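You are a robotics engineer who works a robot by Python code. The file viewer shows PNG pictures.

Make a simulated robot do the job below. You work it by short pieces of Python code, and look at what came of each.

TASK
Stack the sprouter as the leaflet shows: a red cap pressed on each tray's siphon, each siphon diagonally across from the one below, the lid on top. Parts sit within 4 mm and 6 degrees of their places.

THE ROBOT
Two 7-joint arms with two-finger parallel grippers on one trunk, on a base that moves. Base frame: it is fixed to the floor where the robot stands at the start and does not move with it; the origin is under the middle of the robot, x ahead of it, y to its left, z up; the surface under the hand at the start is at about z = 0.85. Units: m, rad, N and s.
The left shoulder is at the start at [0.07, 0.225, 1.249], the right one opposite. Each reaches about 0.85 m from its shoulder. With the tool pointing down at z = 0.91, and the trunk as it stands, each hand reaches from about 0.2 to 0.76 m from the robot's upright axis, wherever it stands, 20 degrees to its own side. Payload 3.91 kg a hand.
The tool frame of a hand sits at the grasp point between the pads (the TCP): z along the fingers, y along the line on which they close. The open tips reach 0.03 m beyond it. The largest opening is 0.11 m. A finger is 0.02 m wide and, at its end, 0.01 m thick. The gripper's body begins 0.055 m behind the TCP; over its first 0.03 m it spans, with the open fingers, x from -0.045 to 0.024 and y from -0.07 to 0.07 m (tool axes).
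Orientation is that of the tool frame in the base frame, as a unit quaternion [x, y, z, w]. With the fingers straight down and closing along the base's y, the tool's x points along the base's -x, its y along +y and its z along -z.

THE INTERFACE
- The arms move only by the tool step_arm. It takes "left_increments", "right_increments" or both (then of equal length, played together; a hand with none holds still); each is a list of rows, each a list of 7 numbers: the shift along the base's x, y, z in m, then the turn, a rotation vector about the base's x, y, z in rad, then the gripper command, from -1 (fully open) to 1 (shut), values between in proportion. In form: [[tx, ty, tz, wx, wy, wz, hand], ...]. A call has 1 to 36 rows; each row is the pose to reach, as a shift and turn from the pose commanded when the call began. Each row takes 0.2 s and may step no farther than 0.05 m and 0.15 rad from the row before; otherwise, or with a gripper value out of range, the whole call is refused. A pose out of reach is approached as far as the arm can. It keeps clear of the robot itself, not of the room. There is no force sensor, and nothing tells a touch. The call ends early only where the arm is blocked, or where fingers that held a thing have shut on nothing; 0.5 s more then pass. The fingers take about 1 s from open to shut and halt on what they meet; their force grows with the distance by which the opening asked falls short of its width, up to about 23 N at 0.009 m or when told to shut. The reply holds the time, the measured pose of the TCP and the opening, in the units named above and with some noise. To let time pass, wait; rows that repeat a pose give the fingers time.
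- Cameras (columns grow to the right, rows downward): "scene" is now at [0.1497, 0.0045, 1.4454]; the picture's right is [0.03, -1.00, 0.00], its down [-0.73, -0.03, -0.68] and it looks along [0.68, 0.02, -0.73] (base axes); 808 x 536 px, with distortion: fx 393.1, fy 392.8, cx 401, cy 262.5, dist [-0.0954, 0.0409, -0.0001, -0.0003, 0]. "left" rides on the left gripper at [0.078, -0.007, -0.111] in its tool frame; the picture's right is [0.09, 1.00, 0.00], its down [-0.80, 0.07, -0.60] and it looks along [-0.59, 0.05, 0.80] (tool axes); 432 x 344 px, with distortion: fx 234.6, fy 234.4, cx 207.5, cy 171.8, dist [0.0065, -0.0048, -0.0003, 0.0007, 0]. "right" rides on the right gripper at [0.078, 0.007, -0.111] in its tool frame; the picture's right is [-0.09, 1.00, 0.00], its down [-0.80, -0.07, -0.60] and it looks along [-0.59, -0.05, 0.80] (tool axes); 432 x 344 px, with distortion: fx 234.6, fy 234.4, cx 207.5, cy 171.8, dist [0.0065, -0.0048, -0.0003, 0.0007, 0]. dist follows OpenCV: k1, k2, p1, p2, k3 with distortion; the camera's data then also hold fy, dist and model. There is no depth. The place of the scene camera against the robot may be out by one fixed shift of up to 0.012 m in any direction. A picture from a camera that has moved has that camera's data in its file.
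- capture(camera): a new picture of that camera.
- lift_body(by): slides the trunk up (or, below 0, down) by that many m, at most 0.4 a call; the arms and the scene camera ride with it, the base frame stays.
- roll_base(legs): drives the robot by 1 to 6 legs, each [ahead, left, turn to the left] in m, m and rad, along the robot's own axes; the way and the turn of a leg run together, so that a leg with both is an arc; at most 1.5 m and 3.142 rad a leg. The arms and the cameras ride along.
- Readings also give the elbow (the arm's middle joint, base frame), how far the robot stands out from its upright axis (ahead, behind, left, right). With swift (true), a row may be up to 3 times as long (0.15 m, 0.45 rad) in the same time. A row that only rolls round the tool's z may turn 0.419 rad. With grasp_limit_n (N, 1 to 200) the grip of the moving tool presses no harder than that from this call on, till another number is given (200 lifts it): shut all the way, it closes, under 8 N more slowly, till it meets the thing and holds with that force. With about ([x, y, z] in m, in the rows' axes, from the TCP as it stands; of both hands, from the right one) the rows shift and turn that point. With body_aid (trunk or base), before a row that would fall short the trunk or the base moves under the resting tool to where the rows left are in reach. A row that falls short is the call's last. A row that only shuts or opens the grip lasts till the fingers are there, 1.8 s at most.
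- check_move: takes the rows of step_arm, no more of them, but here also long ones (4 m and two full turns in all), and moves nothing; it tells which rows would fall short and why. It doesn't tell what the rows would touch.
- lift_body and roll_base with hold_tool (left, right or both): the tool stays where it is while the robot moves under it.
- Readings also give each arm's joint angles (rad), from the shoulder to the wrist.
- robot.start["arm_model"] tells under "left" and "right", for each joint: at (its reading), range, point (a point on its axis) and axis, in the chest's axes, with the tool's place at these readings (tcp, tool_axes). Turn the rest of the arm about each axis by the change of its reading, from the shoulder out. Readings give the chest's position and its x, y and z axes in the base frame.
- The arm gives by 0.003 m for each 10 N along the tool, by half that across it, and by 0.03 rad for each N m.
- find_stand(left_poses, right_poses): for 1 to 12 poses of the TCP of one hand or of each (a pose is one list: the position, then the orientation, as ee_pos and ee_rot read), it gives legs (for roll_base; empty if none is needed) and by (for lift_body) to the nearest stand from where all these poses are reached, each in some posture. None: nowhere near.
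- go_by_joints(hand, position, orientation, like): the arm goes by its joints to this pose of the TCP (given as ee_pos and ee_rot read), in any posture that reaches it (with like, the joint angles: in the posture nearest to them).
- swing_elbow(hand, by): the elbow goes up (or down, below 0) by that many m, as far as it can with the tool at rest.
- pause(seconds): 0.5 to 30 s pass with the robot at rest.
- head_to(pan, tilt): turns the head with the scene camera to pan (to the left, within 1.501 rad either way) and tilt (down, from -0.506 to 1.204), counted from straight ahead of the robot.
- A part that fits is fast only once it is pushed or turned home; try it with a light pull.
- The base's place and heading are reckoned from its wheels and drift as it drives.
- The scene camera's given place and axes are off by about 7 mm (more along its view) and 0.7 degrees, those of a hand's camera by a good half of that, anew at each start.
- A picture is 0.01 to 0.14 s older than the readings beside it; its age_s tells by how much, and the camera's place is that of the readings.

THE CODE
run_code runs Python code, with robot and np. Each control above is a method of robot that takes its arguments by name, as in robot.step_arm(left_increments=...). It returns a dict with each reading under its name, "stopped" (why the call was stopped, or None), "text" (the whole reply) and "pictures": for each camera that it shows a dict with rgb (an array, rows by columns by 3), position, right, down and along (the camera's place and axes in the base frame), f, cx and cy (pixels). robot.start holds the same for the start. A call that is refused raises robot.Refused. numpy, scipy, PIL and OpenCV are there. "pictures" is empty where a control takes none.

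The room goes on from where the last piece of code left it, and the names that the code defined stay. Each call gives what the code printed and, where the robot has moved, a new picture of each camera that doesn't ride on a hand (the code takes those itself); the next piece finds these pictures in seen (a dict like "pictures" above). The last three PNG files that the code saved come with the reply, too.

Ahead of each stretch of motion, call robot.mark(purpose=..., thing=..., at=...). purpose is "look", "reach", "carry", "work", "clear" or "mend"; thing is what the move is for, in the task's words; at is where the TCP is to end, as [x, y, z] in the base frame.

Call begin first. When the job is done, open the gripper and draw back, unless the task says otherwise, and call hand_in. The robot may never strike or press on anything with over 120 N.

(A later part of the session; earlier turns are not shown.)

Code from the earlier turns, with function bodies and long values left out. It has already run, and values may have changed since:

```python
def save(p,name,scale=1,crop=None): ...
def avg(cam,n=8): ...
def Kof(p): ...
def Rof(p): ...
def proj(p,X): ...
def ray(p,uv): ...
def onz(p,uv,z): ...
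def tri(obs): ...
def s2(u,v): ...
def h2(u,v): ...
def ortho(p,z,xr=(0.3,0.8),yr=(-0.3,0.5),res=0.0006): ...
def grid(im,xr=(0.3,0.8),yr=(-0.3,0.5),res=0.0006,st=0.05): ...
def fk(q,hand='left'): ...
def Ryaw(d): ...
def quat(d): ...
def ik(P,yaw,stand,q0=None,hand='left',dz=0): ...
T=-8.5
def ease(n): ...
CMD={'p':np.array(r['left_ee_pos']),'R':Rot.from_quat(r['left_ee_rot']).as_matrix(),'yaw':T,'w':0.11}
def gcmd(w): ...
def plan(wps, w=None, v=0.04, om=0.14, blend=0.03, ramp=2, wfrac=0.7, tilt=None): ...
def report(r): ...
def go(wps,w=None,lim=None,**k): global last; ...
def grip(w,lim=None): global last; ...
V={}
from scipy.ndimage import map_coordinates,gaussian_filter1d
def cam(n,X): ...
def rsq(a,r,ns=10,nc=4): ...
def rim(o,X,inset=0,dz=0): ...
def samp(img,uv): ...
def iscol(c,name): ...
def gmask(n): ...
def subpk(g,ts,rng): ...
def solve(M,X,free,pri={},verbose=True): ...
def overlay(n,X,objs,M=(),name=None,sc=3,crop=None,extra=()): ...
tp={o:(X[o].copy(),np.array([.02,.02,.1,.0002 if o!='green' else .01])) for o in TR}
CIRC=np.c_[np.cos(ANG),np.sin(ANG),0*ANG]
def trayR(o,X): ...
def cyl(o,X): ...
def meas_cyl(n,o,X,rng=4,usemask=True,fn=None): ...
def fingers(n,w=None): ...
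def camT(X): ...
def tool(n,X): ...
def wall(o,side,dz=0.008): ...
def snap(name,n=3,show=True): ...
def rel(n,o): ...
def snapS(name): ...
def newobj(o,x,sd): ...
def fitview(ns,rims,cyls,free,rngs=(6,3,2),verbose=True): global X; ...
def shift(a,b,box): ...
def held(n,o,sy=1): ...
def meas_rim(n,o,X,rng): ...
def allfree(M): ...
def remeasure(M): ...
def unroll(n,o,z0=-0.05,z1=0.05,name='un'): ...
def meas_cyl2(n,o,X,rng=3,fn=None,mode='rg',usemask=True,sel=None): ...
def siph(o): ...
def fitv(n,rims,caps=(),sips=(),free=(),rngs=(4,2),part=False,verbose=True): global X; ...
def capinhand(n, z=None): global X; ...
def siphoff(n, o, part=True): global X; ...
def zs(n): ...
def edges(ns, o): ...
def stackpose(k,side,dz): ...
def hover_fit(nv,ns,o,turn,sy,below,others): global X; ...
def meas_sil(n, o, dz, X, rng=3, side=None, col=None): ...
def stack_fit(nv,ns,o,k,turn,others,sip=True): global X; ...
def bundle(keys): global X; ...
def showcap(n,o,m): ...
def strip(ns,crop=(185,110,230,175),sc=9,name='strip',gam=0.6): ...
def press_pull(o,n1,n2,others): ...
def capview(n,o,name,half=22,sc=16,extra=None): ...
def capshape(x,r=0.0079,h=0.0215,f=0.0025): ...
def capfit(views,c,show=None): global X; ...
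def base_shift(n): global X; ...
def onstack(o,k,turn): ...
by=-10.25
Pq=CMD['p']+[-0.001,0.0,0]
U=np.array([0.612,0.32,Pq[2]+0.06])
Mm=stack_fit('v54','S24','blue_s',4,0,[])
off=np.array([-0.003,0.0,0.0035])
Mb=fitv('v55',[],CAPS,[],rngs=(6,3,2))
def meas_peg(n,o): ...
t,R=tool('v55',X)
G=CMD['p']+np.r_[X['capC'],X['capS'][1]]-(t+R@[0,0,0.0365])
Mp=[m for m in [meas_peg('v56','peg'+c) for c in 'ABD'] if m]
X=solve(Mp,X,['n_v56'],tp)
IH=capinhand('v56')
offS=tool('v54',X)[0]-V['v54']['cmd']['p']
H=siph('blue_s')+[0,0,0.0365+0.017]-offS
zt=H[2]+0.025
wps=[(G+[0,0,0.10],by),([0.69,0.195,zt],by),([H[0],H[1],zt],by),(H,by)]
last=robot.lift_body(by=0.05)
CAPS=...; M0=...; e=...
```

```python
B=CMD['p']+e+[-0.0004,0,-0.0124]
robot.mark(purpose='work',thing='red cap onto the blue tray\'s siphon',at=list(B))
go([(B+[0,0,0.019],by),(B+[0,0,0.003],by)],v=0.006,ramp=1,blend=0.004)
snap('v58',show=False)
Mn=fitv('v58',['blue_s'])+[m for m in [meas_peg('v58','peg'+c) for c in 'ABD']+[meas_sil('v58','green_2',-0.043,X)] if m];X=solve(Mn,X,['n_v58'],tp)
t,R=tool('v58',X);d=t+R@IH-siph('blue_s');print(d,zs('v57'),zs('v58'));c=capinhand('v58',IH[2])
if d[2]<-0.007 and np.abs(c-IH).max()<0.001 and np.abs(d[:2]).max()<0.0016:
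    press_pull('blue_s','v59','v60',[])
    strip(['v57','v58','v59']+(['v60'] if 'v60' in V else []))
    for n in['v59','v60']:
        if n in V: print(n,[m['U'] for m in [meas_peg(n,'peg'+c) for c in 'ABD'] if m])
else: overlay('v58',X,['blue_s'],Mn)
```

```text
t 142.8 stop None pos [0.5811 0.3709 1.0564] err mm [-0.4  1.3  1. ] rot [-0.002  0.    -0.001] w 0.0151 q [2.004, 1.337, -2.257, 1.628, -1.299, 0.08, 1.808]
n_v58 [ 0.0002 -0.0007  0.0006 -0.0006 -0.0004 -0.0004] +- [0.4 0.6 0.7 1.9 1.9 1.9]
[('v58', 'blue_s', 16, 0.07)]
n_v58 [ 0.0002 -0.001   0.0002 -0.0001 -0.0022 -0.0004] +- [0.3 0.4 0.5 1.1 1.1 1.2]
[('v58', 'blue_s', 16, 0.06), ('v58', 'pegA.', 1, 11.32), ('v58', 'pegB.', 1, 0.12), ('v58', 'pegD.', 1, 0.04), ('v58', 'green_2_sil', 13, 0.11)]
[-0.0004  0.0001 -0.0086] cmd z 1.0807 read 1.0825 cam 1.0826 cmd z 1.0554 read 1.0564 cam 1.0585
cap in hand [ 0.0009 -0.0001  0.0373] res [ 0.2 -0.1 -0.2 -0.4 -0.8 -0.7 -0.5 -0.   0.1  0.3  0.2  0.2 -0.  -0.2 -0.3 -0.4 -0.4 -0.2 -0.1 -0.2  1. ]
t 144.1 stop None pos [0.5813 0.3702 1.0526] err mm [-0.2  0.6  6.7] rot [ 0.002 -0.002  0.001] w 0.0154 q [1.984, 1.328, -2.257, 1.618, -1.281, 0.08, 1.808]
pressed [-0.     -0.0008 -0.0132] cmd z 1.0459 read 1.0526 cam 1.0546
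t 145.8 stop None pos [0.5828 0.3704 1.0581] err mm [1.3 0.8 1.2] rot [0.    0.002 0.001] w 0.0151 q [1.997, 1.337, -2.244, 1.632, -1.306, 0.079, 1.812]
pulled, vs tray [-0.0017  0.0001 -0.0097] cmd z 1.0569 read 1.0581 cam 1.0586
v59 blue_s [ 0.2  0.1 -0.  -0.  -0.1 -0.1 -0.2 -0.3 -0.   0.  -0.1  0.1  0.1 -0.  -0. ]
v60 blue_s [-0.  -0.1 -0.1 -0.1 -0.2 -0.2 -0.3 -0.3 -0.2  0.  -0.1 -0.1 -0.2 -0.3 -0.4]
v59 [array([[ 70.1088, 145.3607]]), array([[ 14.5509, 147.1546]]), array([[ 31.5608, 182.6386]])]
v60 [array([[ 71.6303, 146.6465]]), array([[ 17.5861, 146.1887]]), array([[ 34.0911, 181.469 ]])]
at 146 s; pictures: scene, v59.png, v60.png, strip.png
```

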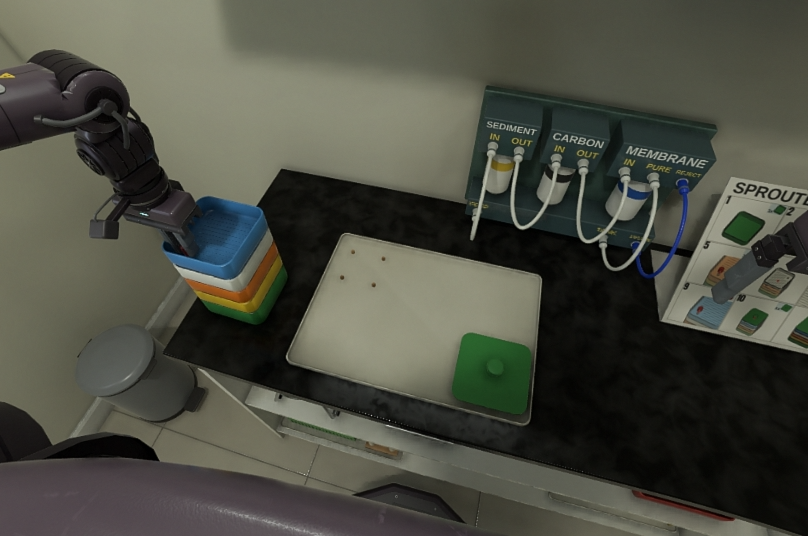

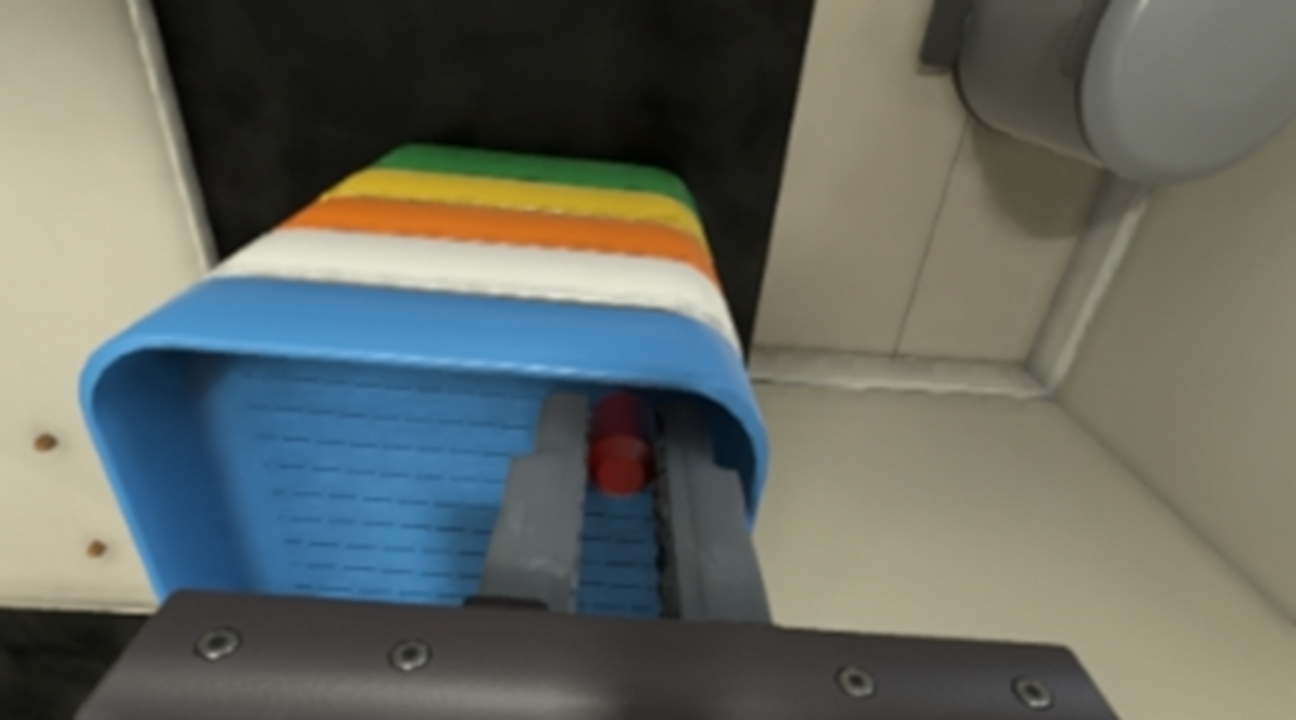

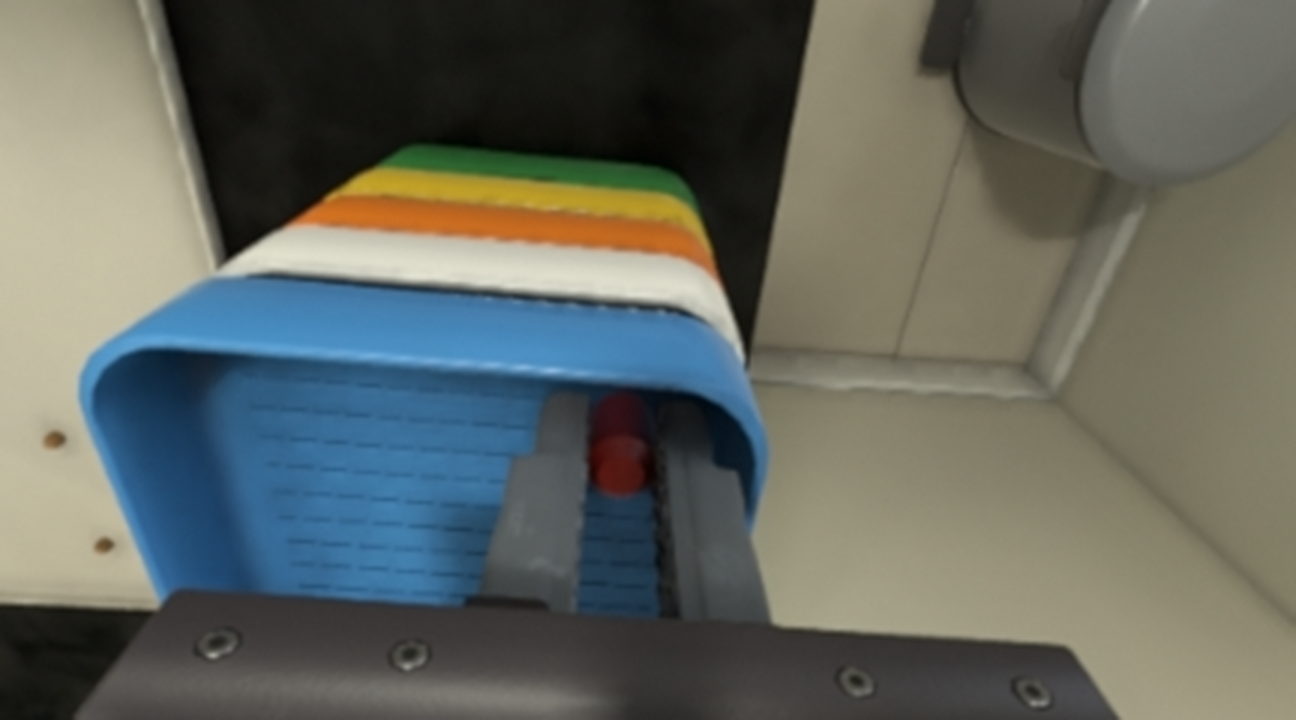

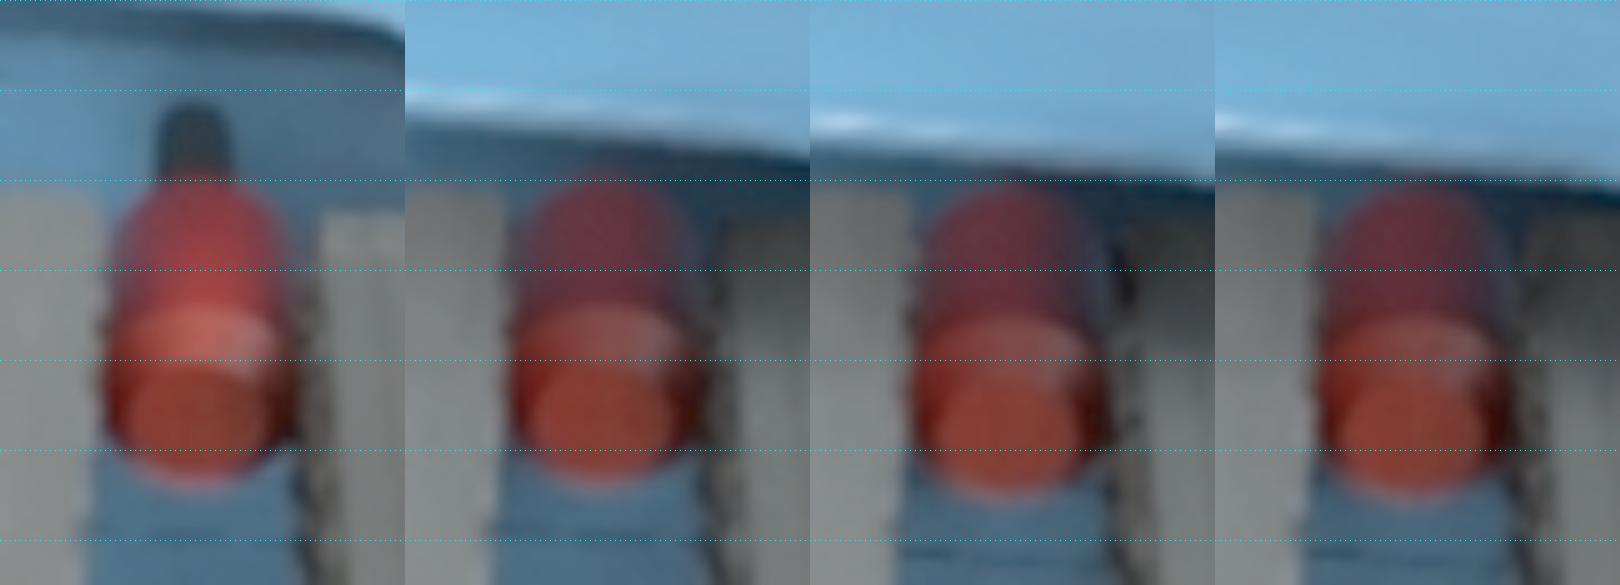

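```python
robot.mark(purpose='work',thing='red cap',at=list(B))
go([(B+[0,0,0.0],by)],v=0.004,ramp=0)
U=B+[0.0,-0.045,0.064]
robot.mark(purpose='clear',thing='red cap',at=list(U))
grip(0.021)
go([(B+[0,0,0.055],by),(U,by-8)],v=0.03,blend=0.018)
snap('v61',show=False);snapS('S25')
Mm=stack_fit('v61','S25','blue_u',4,0,[],sip=False);M0+=Mm+[meas_sil(n,'green_2',-0.043,X) for n in('v61','S25')]
def meas_lid(n,o,X,rng=3):
    p=cam(n,X);P,N=rim(o,X);d=p['position']-P;d/=np.linalg.norm(d,axis=1,keepdims=True);fc=(N*d).sum(1);DZ=np.outer(fc>0,[0,0,-0.0025]);P=P+DZ
    uv=proj(p,P);tg=proj(p,P+np.cross([0,0,1],N)*1e-3)-uv;tg/=np.linalg.norm(tg,axis=1,keepdims=True);nn=np.c_[tg[:,1],-tg[:,0]]
    nn*=np.sign(((proj(p,P+N*1e-3)-uv)*nn).sum(1))[:,None];ts=np.arange(-rng-4,rng+4.01,.25);out=[];img=p['rgb'].astype(float);m=gmask(n)
    for i in range(len(P)):
        if -d[i]@p['along']<0.5 or not(4<uv[i,0]<img.shape[1]-5 and 4<uv[i,1]<img.shape[0]-5) or m[int(uv[i,1]),int(uv[i,0])]: continue
        pr=samp(img,uv[i]+ts[None,:,None]*nn[i]+np.array([-1,0,1])[:,None,None]*tg[i]).mean(0)
        dg=gaussian_filter1d(pr,2,axis=0,order=1)*4;g=-(dg[:,1]-0.5*dg[:,0]-0.5*dg[:,2])
        t,s=subpk(g,ts,rng)
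        if t is None or s<4: continue
        out.append((i,uv[i]+t*nn[i],nn[i]))
    if not out: return None
    idx=np.array([a[0] for a in out]);U=np.array([a[1] for a in out]);Nn=np.array([a[2] for a in out])
    return {'n':n,'o':o+'_e','U':U,'f':lambda X,p:((proj(p,(rim(o,X,X['lidin'][0])[0]+DZ)[idx])-U)*Nn).sum(1)}
newobj('lid',[0.487,-0.17,-0.163,-0.033],[.01,.01,.1,.005]);newobj('lidin',[0],[.002])
ns=['v21','v22','v23','S3','S17','S24','S25','R1','v36']
for rng in(7,4,2):
    Ml=[m for m in [meas_lid(n,'lid',X,rng) for n in ns] if m];X=solve(Ml,X,['lid','lidin'],tp,verbose=rng==2)
M0+=Ml;bundle(['lid','lidin','blue_u','green_2','zr'])
capfit([('v61','any'),('S25','any')],siph('blue_u')+[0,0,-0.0124],'c4')
unroll('S25','green_2',z1=0.17)
c=np.r_[X['lid'][:2],X['zr'][0]+X['lid'][3]]
print(tri([(cam('v21',X),np.array([293,356])/3-.33),(cam('v22',X),np.array([214,432])/3-.33),(cam('v23',X),np.array([411,328])/3-.33),(cam('S3',X),np.array([160+1025/3,180+524/3])-.33)]))
overlay('v22',X,['lid'],Ml,extra=[c+CIRC*0.01,c+[0,0,0.024]+CIRC*0.014])
```

```text
t 146.5 stop None pos [0.5816 0.3694 1.0541] err mm [ 0.1 -0.2  1.7] rot [0.    0.002 0.001] w 0.0151 q [1.984, 1.335, -2.246, 1.628, -1.292, 0.077, 1.81]
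t 147.2 stop None pos [0.5824 0.369  1.0541] err mm [ 0.9 -0.6  1.7] rot [0.    0.002 0.001] w 0.0212 q [1.984, 1.333, -2.244, 1.628, -1.29, 0.079, 1.812]
t 148.7 stop None pos [0.5811 0.3254 1.1173] err mm [-0.4  0.8  0.9] rot [-0.001 -0.004  0.001] w 0.0212 q [2.121, 1.297, -2.199, 1.749, -1.447, 0.119, 1.812]
blue_u [ 0.6118  0.326  -0.1825  0.1518 -0.0046  0.0017] +- [0.9 0.9 4.4 0.9 3.3 3.2]
n_v61 [ 0.0006  0.     -0.0002  0.0002 -0.0008  0.0005] +- [0.8 0.8 0.8 1.9 1.9 1.9]
n_S25 [-0.0003  0.      0.0001  0.0007  0.0004  0.0003] +- [0.6 0.6 0.7 1.2 1.2 1.2]
[('v61', 'blue_u', 31, 0.09), ('S25', 'blue_u', 48, 0.11)]
lid [ 0.4887 -0.1719 -0.1614 -0.0341] +- [0.1 0.1 1.4 0.1]
lidin [0.0005] +- [0.]
[('v21', 'lid_e', 43, 0.15), ('v22', 'lid_e', 11, 0.33), ('v23', 'lid_e', 32, 0.81), ('S3', 'lid_e', 56, 0.15), ('S17', 'lid_e', 56, 0.16), ('S24', 'lid_e', 56, 0.14), ('S25', 'lid_e', 56, 0.21), ('R1', 'lid_e', 34, 1.03), ('v36', 'lid_e', 23, 0.28)]
lid [ 0.4884 -0.1714 -0.1617 -0.0331]
lidin [0.0006]
blue_u [ 0.612   0.3255 -0.1824  0.1518 -0.0047  0.0013]
green_2 [ 0.6115  0.3283 -0.1809  0.0008]
zr [0.899]
cf [0.5813 0.3698 1.019  0.001  0.0004] +- [ 0.4  0.3  0.7 22.3 25.9]
[('v61', 'cf*', 24, 0.07), ('S25', 'cf*', 23, 0.11)]
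offset mm [-0.2  0.3  1.5] lean deg [0.1 0. ]
(array([ 0.489 , -0.1712,  0.8883]), [array([0.4, 1. ]), array([-0.5,  1.1]), array([ 0.7, -0.3]), array([-0.8,  0.3])])
at 149 s; pictures: scene, c4.png, un.png, v22.png
```

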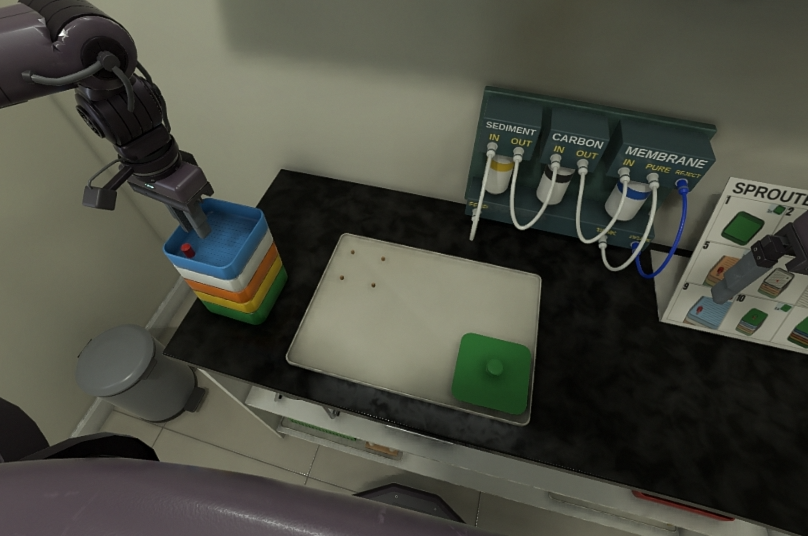

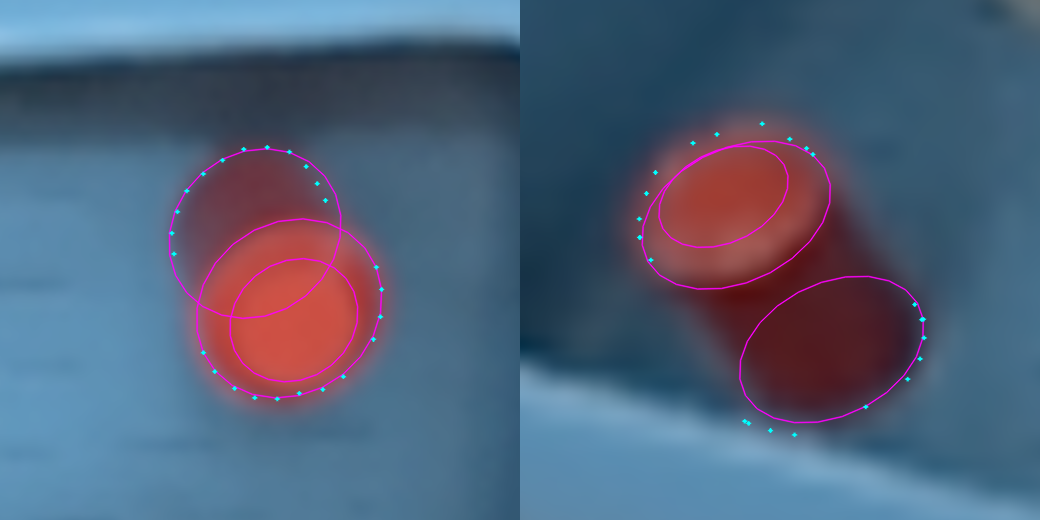

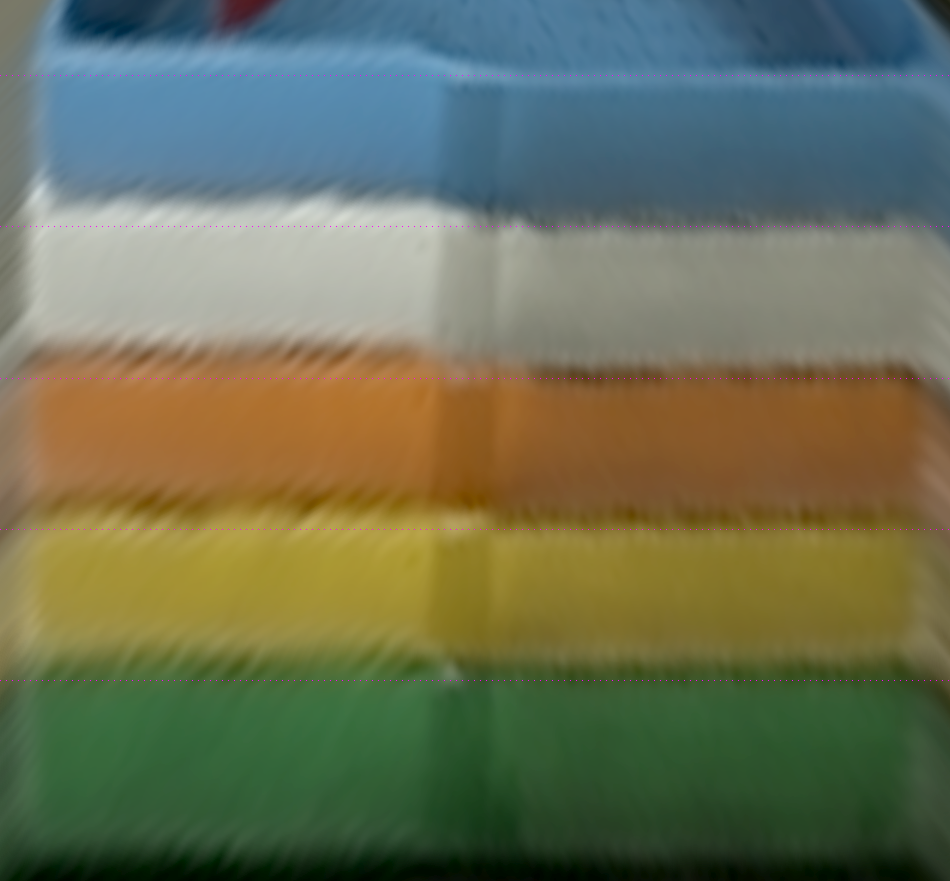

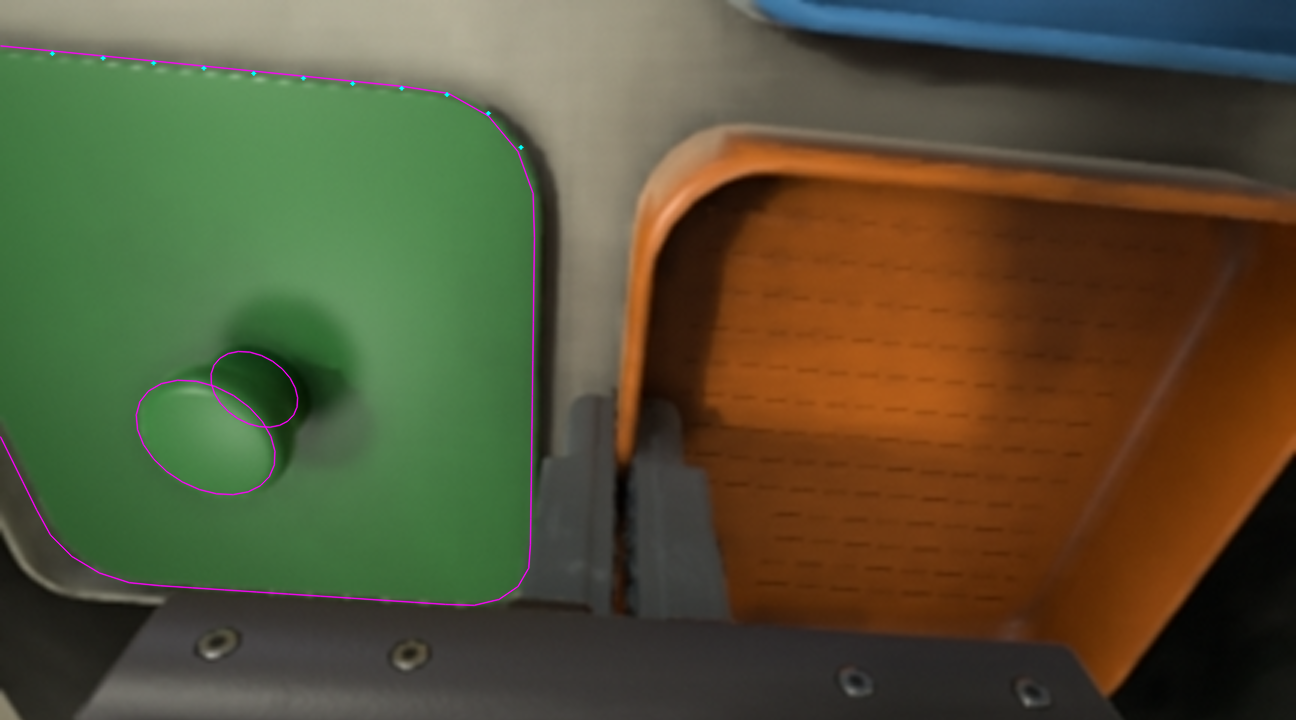

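```python
off=np.array([-0.0015,0.0025,0.0035])
gy=np.degrees(X['lid'][2])-90
Lc=np.r_[X['lid'][:2],X['zr'][0]+X['lid'][3]]
G=Lc+[0,0,0.036]-off
robot.mark(purpose='reach',thing='lid',at=list(G))
go([([0.545,0.16,1.11],gy+55),(G+[0,0.01,0.09],gy+2),(G+[0,0,0.035],gy)],w=0.05,v=0.042,blend=0.04)
snap('v62',show=False)
for rng in(6,3,2):
    Mb=[meas_lid('v62','lid',X,rng)];X=solve(Mb,X,['n_v62'],tp,verbose=rng==2)
t,R=tool('v62',X);print(t-CMD['p'],rel('v62','lid'))
overlay('v62',X,['lid'],Mb)
```

```text
t 153.0 stop None pos [ 0.4897 -0.1732  0.9346] err mm [-0.2  0.7  1.2] rot [ 0.003  0.003 -0.001] w 0.0501 q [1.543, -0.166, -2.164, 1.333, -0.988, 0.101, 1.52]
n_v62 [-0.0005  0.0006  0.0026  0.0001  0.0003 -0.0002] +- [0.4 0.3 0.3 1.7 1.8 1.6]
[('v62', 'lid_e', 39, 0.09)]
[-0.001   0.0029  0.0029] (array([-0.0006, -0.0004,  0.0704]), array([[-0.0001,  1.    ,  0.0014],
       [ 1.    ,  0.0001, -0.0009],
       [-0.0009,  0.0014, -1.    ]]))
at 153 s; pictures: scene, v62.png
```

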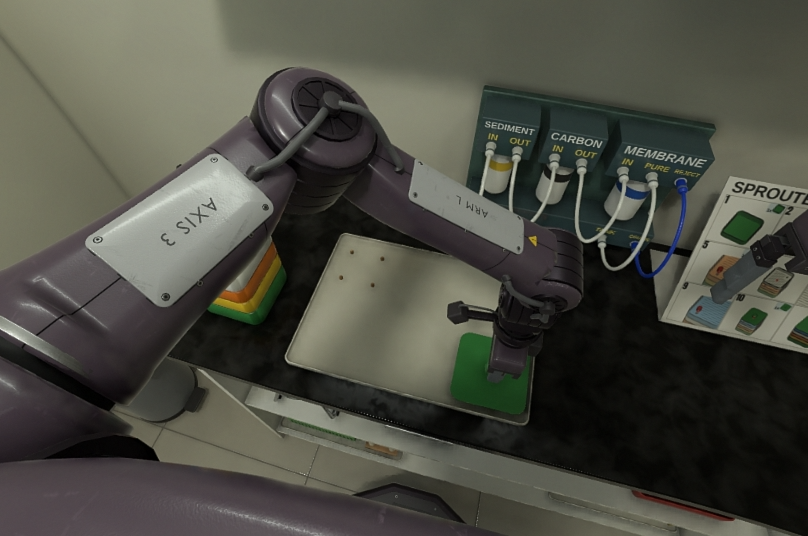

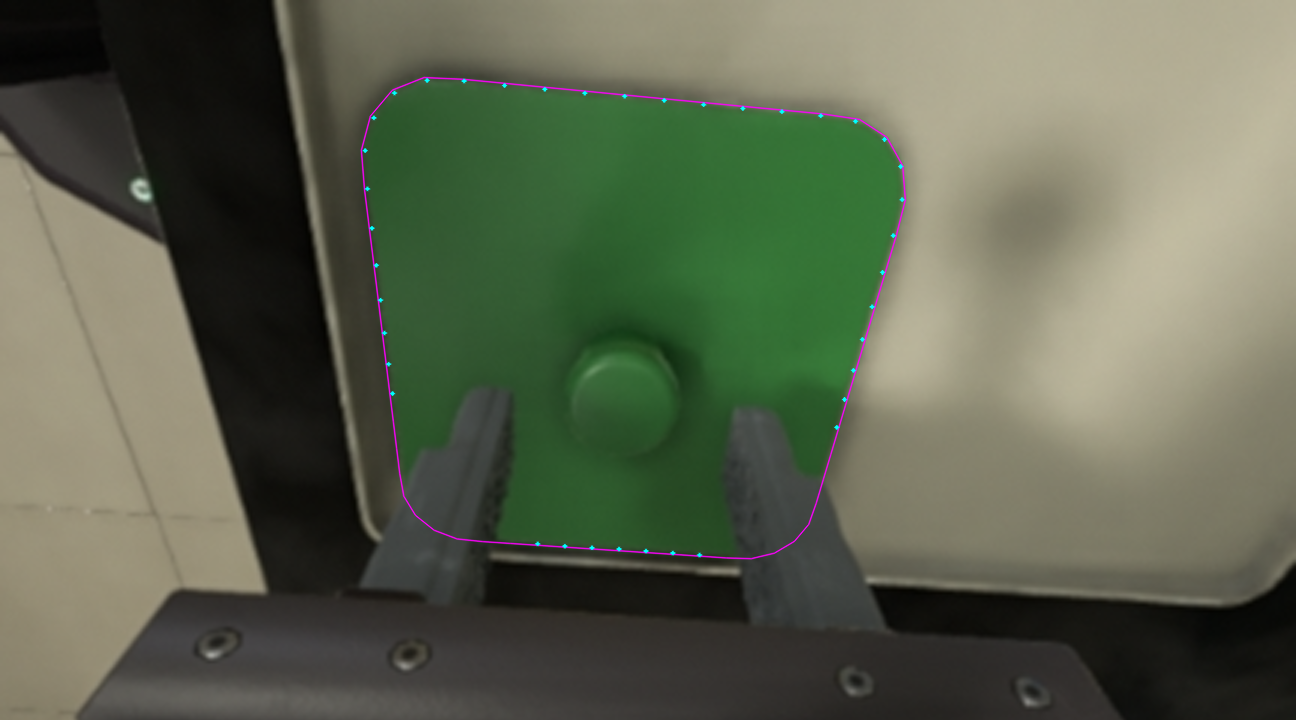

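```python
M0+=Mb
G=CMD['p']+Lc-(t+R@[0,0,0.0345])
robot.mark(purpose='reach',thing='lid',at=list(G))
go([(G,gy)],v=0.018,ramp=1)
grip(0,lim=200)
snap('v63',show=False)
assert 0.02<last['left_gripper_width']<0.035
ly=np.degrees(X['blue_u'][2])-90
Pp=np.array([0.6118+0.001,0.3262-0.001,1.104])
robot.mark(purpose='carry',thing='lid',at=list(Pp-[0,0,0.02]))
go([(G+[0,0,0.06],gy),([0.565,0.12,1.118],ly),(Pp+[0,-0.02,0.014],ly),(Pp,ly)],v=0.03,ramp=5,blend=0.04)
snap('v64',show=False);snapS('S26')
def lid_fit(nv,ns,o,z=0.0345):
    global X
    t,R=tool(nv,X);c=t+R@[0,0,z]
    newobj(o,[c[0],c[1],np.radians(ly+90),c[2]-X['zr'][0],0,0],[.005,.005,.03,.003,.02,.02])
    for rng in(5,3,2):
        Mm=[m for m in [meas_lid(n,o,X,rng) for n in(nv,ns)]+[meas_sil(n,'green_2',-0.043,X,min(3,rng)) for n in(nv,ns)] if m]
        X=solve(Mm,X,[o,'n_'+nv,'n_'+ns],tp,verbose=rng==2)
    print('blue',X['blue_u'],'green',X['green_2'],rel(nv,o)[0])
    overlay(nv,X,[o,'blue_u'],Mm);overlay(ns,X,['blue_u'],Mm,sc=8,crop=(140,170,310,330));return Mm
Mm=lid_fit('v64','S26','lid_h')
```

```text
t 154.0 stop None pos [ 0.4905 -0.1736  0.8973] err mm [ 1.1  0.7 -0.3] rot [ 0.003  0.003 -0.001] w 0.0501 q [1.426, -0.182, -2.169, 1.223, -0.984, 0.047, 1.445]
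t 155.1 stop None pos [ 0.4901 -0.1734  0.8978] err mm [0.7 0.9 0.2] rot [ 0.     0.003 -0.002] w 0.0284 q [1.428, -0.178, -2.168, 1.227, -0.983, 0.045, 1.445]
t 161.4 stop None pos [0.6124 0.3254 1.1045] err mm [-0.4  0.2  0.5] rot [-0.004  0.002 -0.   ] w 0.0284 q [2.173, 1.148, -2.386, 1.627, -1.299, 0.222, 0.374]
lid_h [ 0.6121  0.3254 -0.1791  0.171  -0.0041  0.0019] +- [0.4 0.3 2.5 0.5 3.4 4. ]
n_v64 [ 0.0004 -0.0007 -0.0006  0.0006 -0.0009  0.    ] +- [0.6 0.5 0.6 1.5 1.9 1.8]
n_S26 [-0.0002  0.0003  0.0001  0.0002  0.0005  0.0005] +- [0.6 0.6 0.6 0.9 0.9 1.1]
[('v64', 'lid_h_e', 36, 0.11), ('S26', 'lid_h_e', 49, 0.05), ('v64', 'green_2_sil', 10, 0.07), ('S26', 'green_2_sil', 27, 0.09)]
blue [ 0.612   0.3255 -0.1824  0.1518 -0.0047  0.0013] green [ 0.6115  0.3283 -0.1809  0.0008] [ 0.001  -0.0002  0.034 ]
at 161 s; pictures: scene, v64.png, S26.png
```

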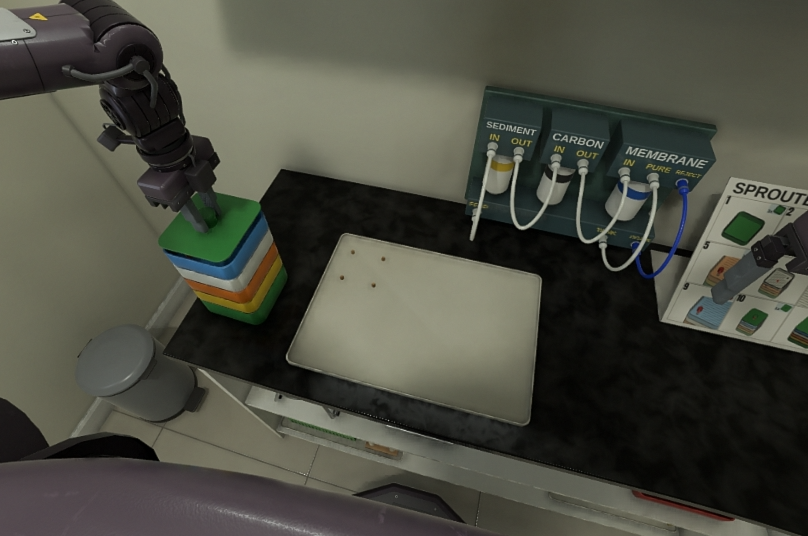

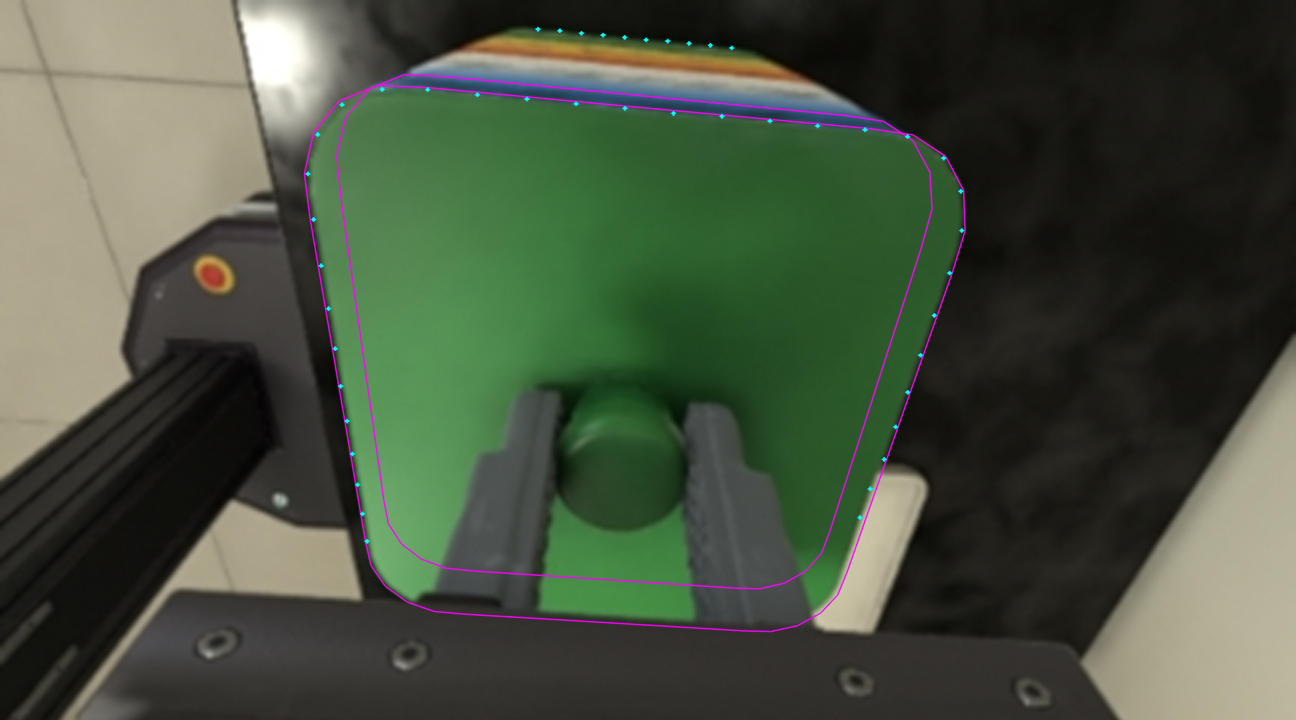

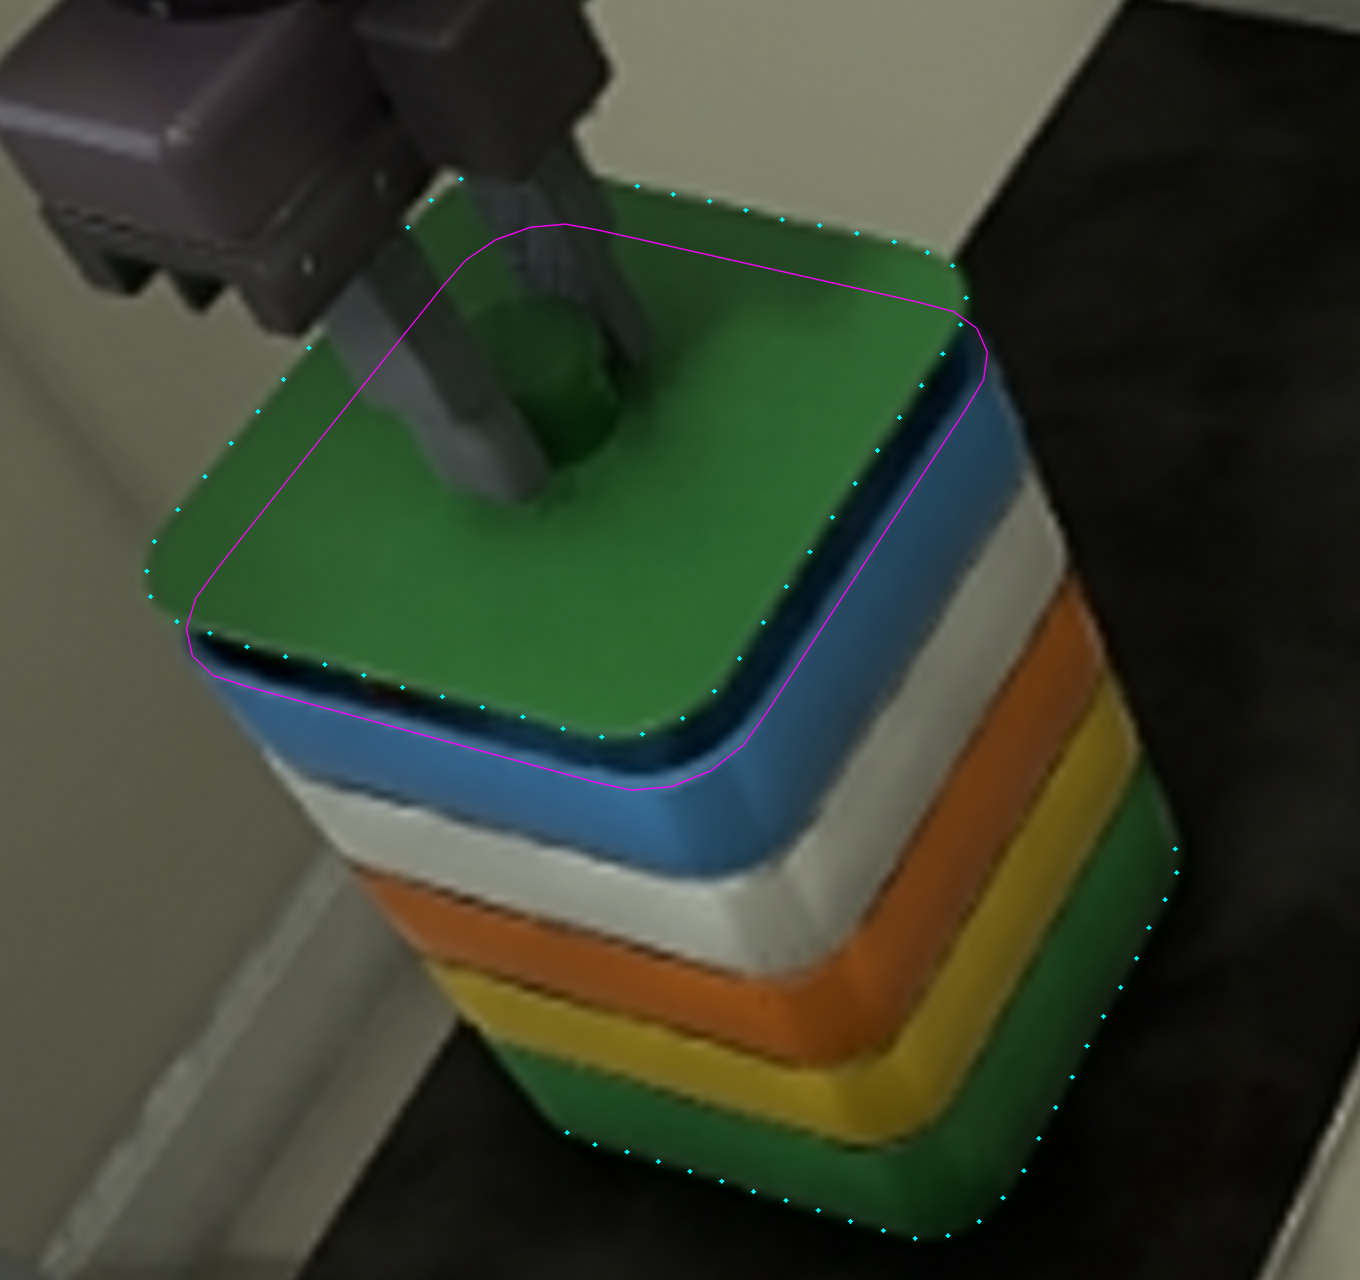

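```python
P0=CMD['p'].copy();Pq=P0+[-0.001,0.0023,-0.021]
robot.mark(purpose='carry',thing='lid',at=list(Pq))
go([(P0+[-0.0007,0.0004,-0.008],ly-0.1),(P0+[-0.0007,0.0004,-0.0135],ly-0.1),(P0+[-0.001,0.0023,-0.0155],ly-0.1),(Pq,ly-0.1)],v=0.0035,ramp=0,blend=0.001)
snap('v65',show=False);snapS('S27');print(zs('v64'),zs('v65'))
Mm=lid_fit('v65','S27','lid_t')
overlay('S27',X,[],sc=8,crop=(140,170,310,330));unroll('S27','green_2',z1=0.17)
```

```text
t 163.1 stop None pos [0.6117 0.3269 1.088 ] err mm [-0.1 -0.6  5. ] rot [-0.004  0.002  0.003] w 0.0284 q [2.068, 1.168, -2.295, 1.606, -1.302, 0.182, 0.356]
cmd z 1.1040 read 1.1045 cam 1.1045 cmd z 1.0830 read 1.0880 cam 1.0904
lid_t [ 0.6108  0.3269 -0.18    0.1562 -0.0026  0.0051] +- [0.4 0.3 2.5 0.5 3.5 4.1]
n_v65 [ 0.0008 -0.0009 -0.0012  0.0004 -0.0009  0.0004] +- [0.5 0.5 0.6 1.5 1.9 1.8]
n_S27 [-0.0003  0.0002  0.0003  0.0005  0.0002  0.0006] +- [0.6 0.6 0.6 0.9 0.9 1.1]
[('v65', 'lid_t_e', 36, 0.11), ('S27', 'lid_t_e', 49, 0.05), ('v65', 'green_2_sil', 10, 0.1), ('S27', 'green_2_sil', 27, 0.09)]
blue [ 0.612   0.3255 -0.1824  0.1518 -0.0047  0.0013] green [ 0.6115  0.3283 -0.1809  0.0008] [ 0.001  -0.0001  0.034 ]
at 163 s; pictures: scene, v65.png, S27.png, un.png
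```

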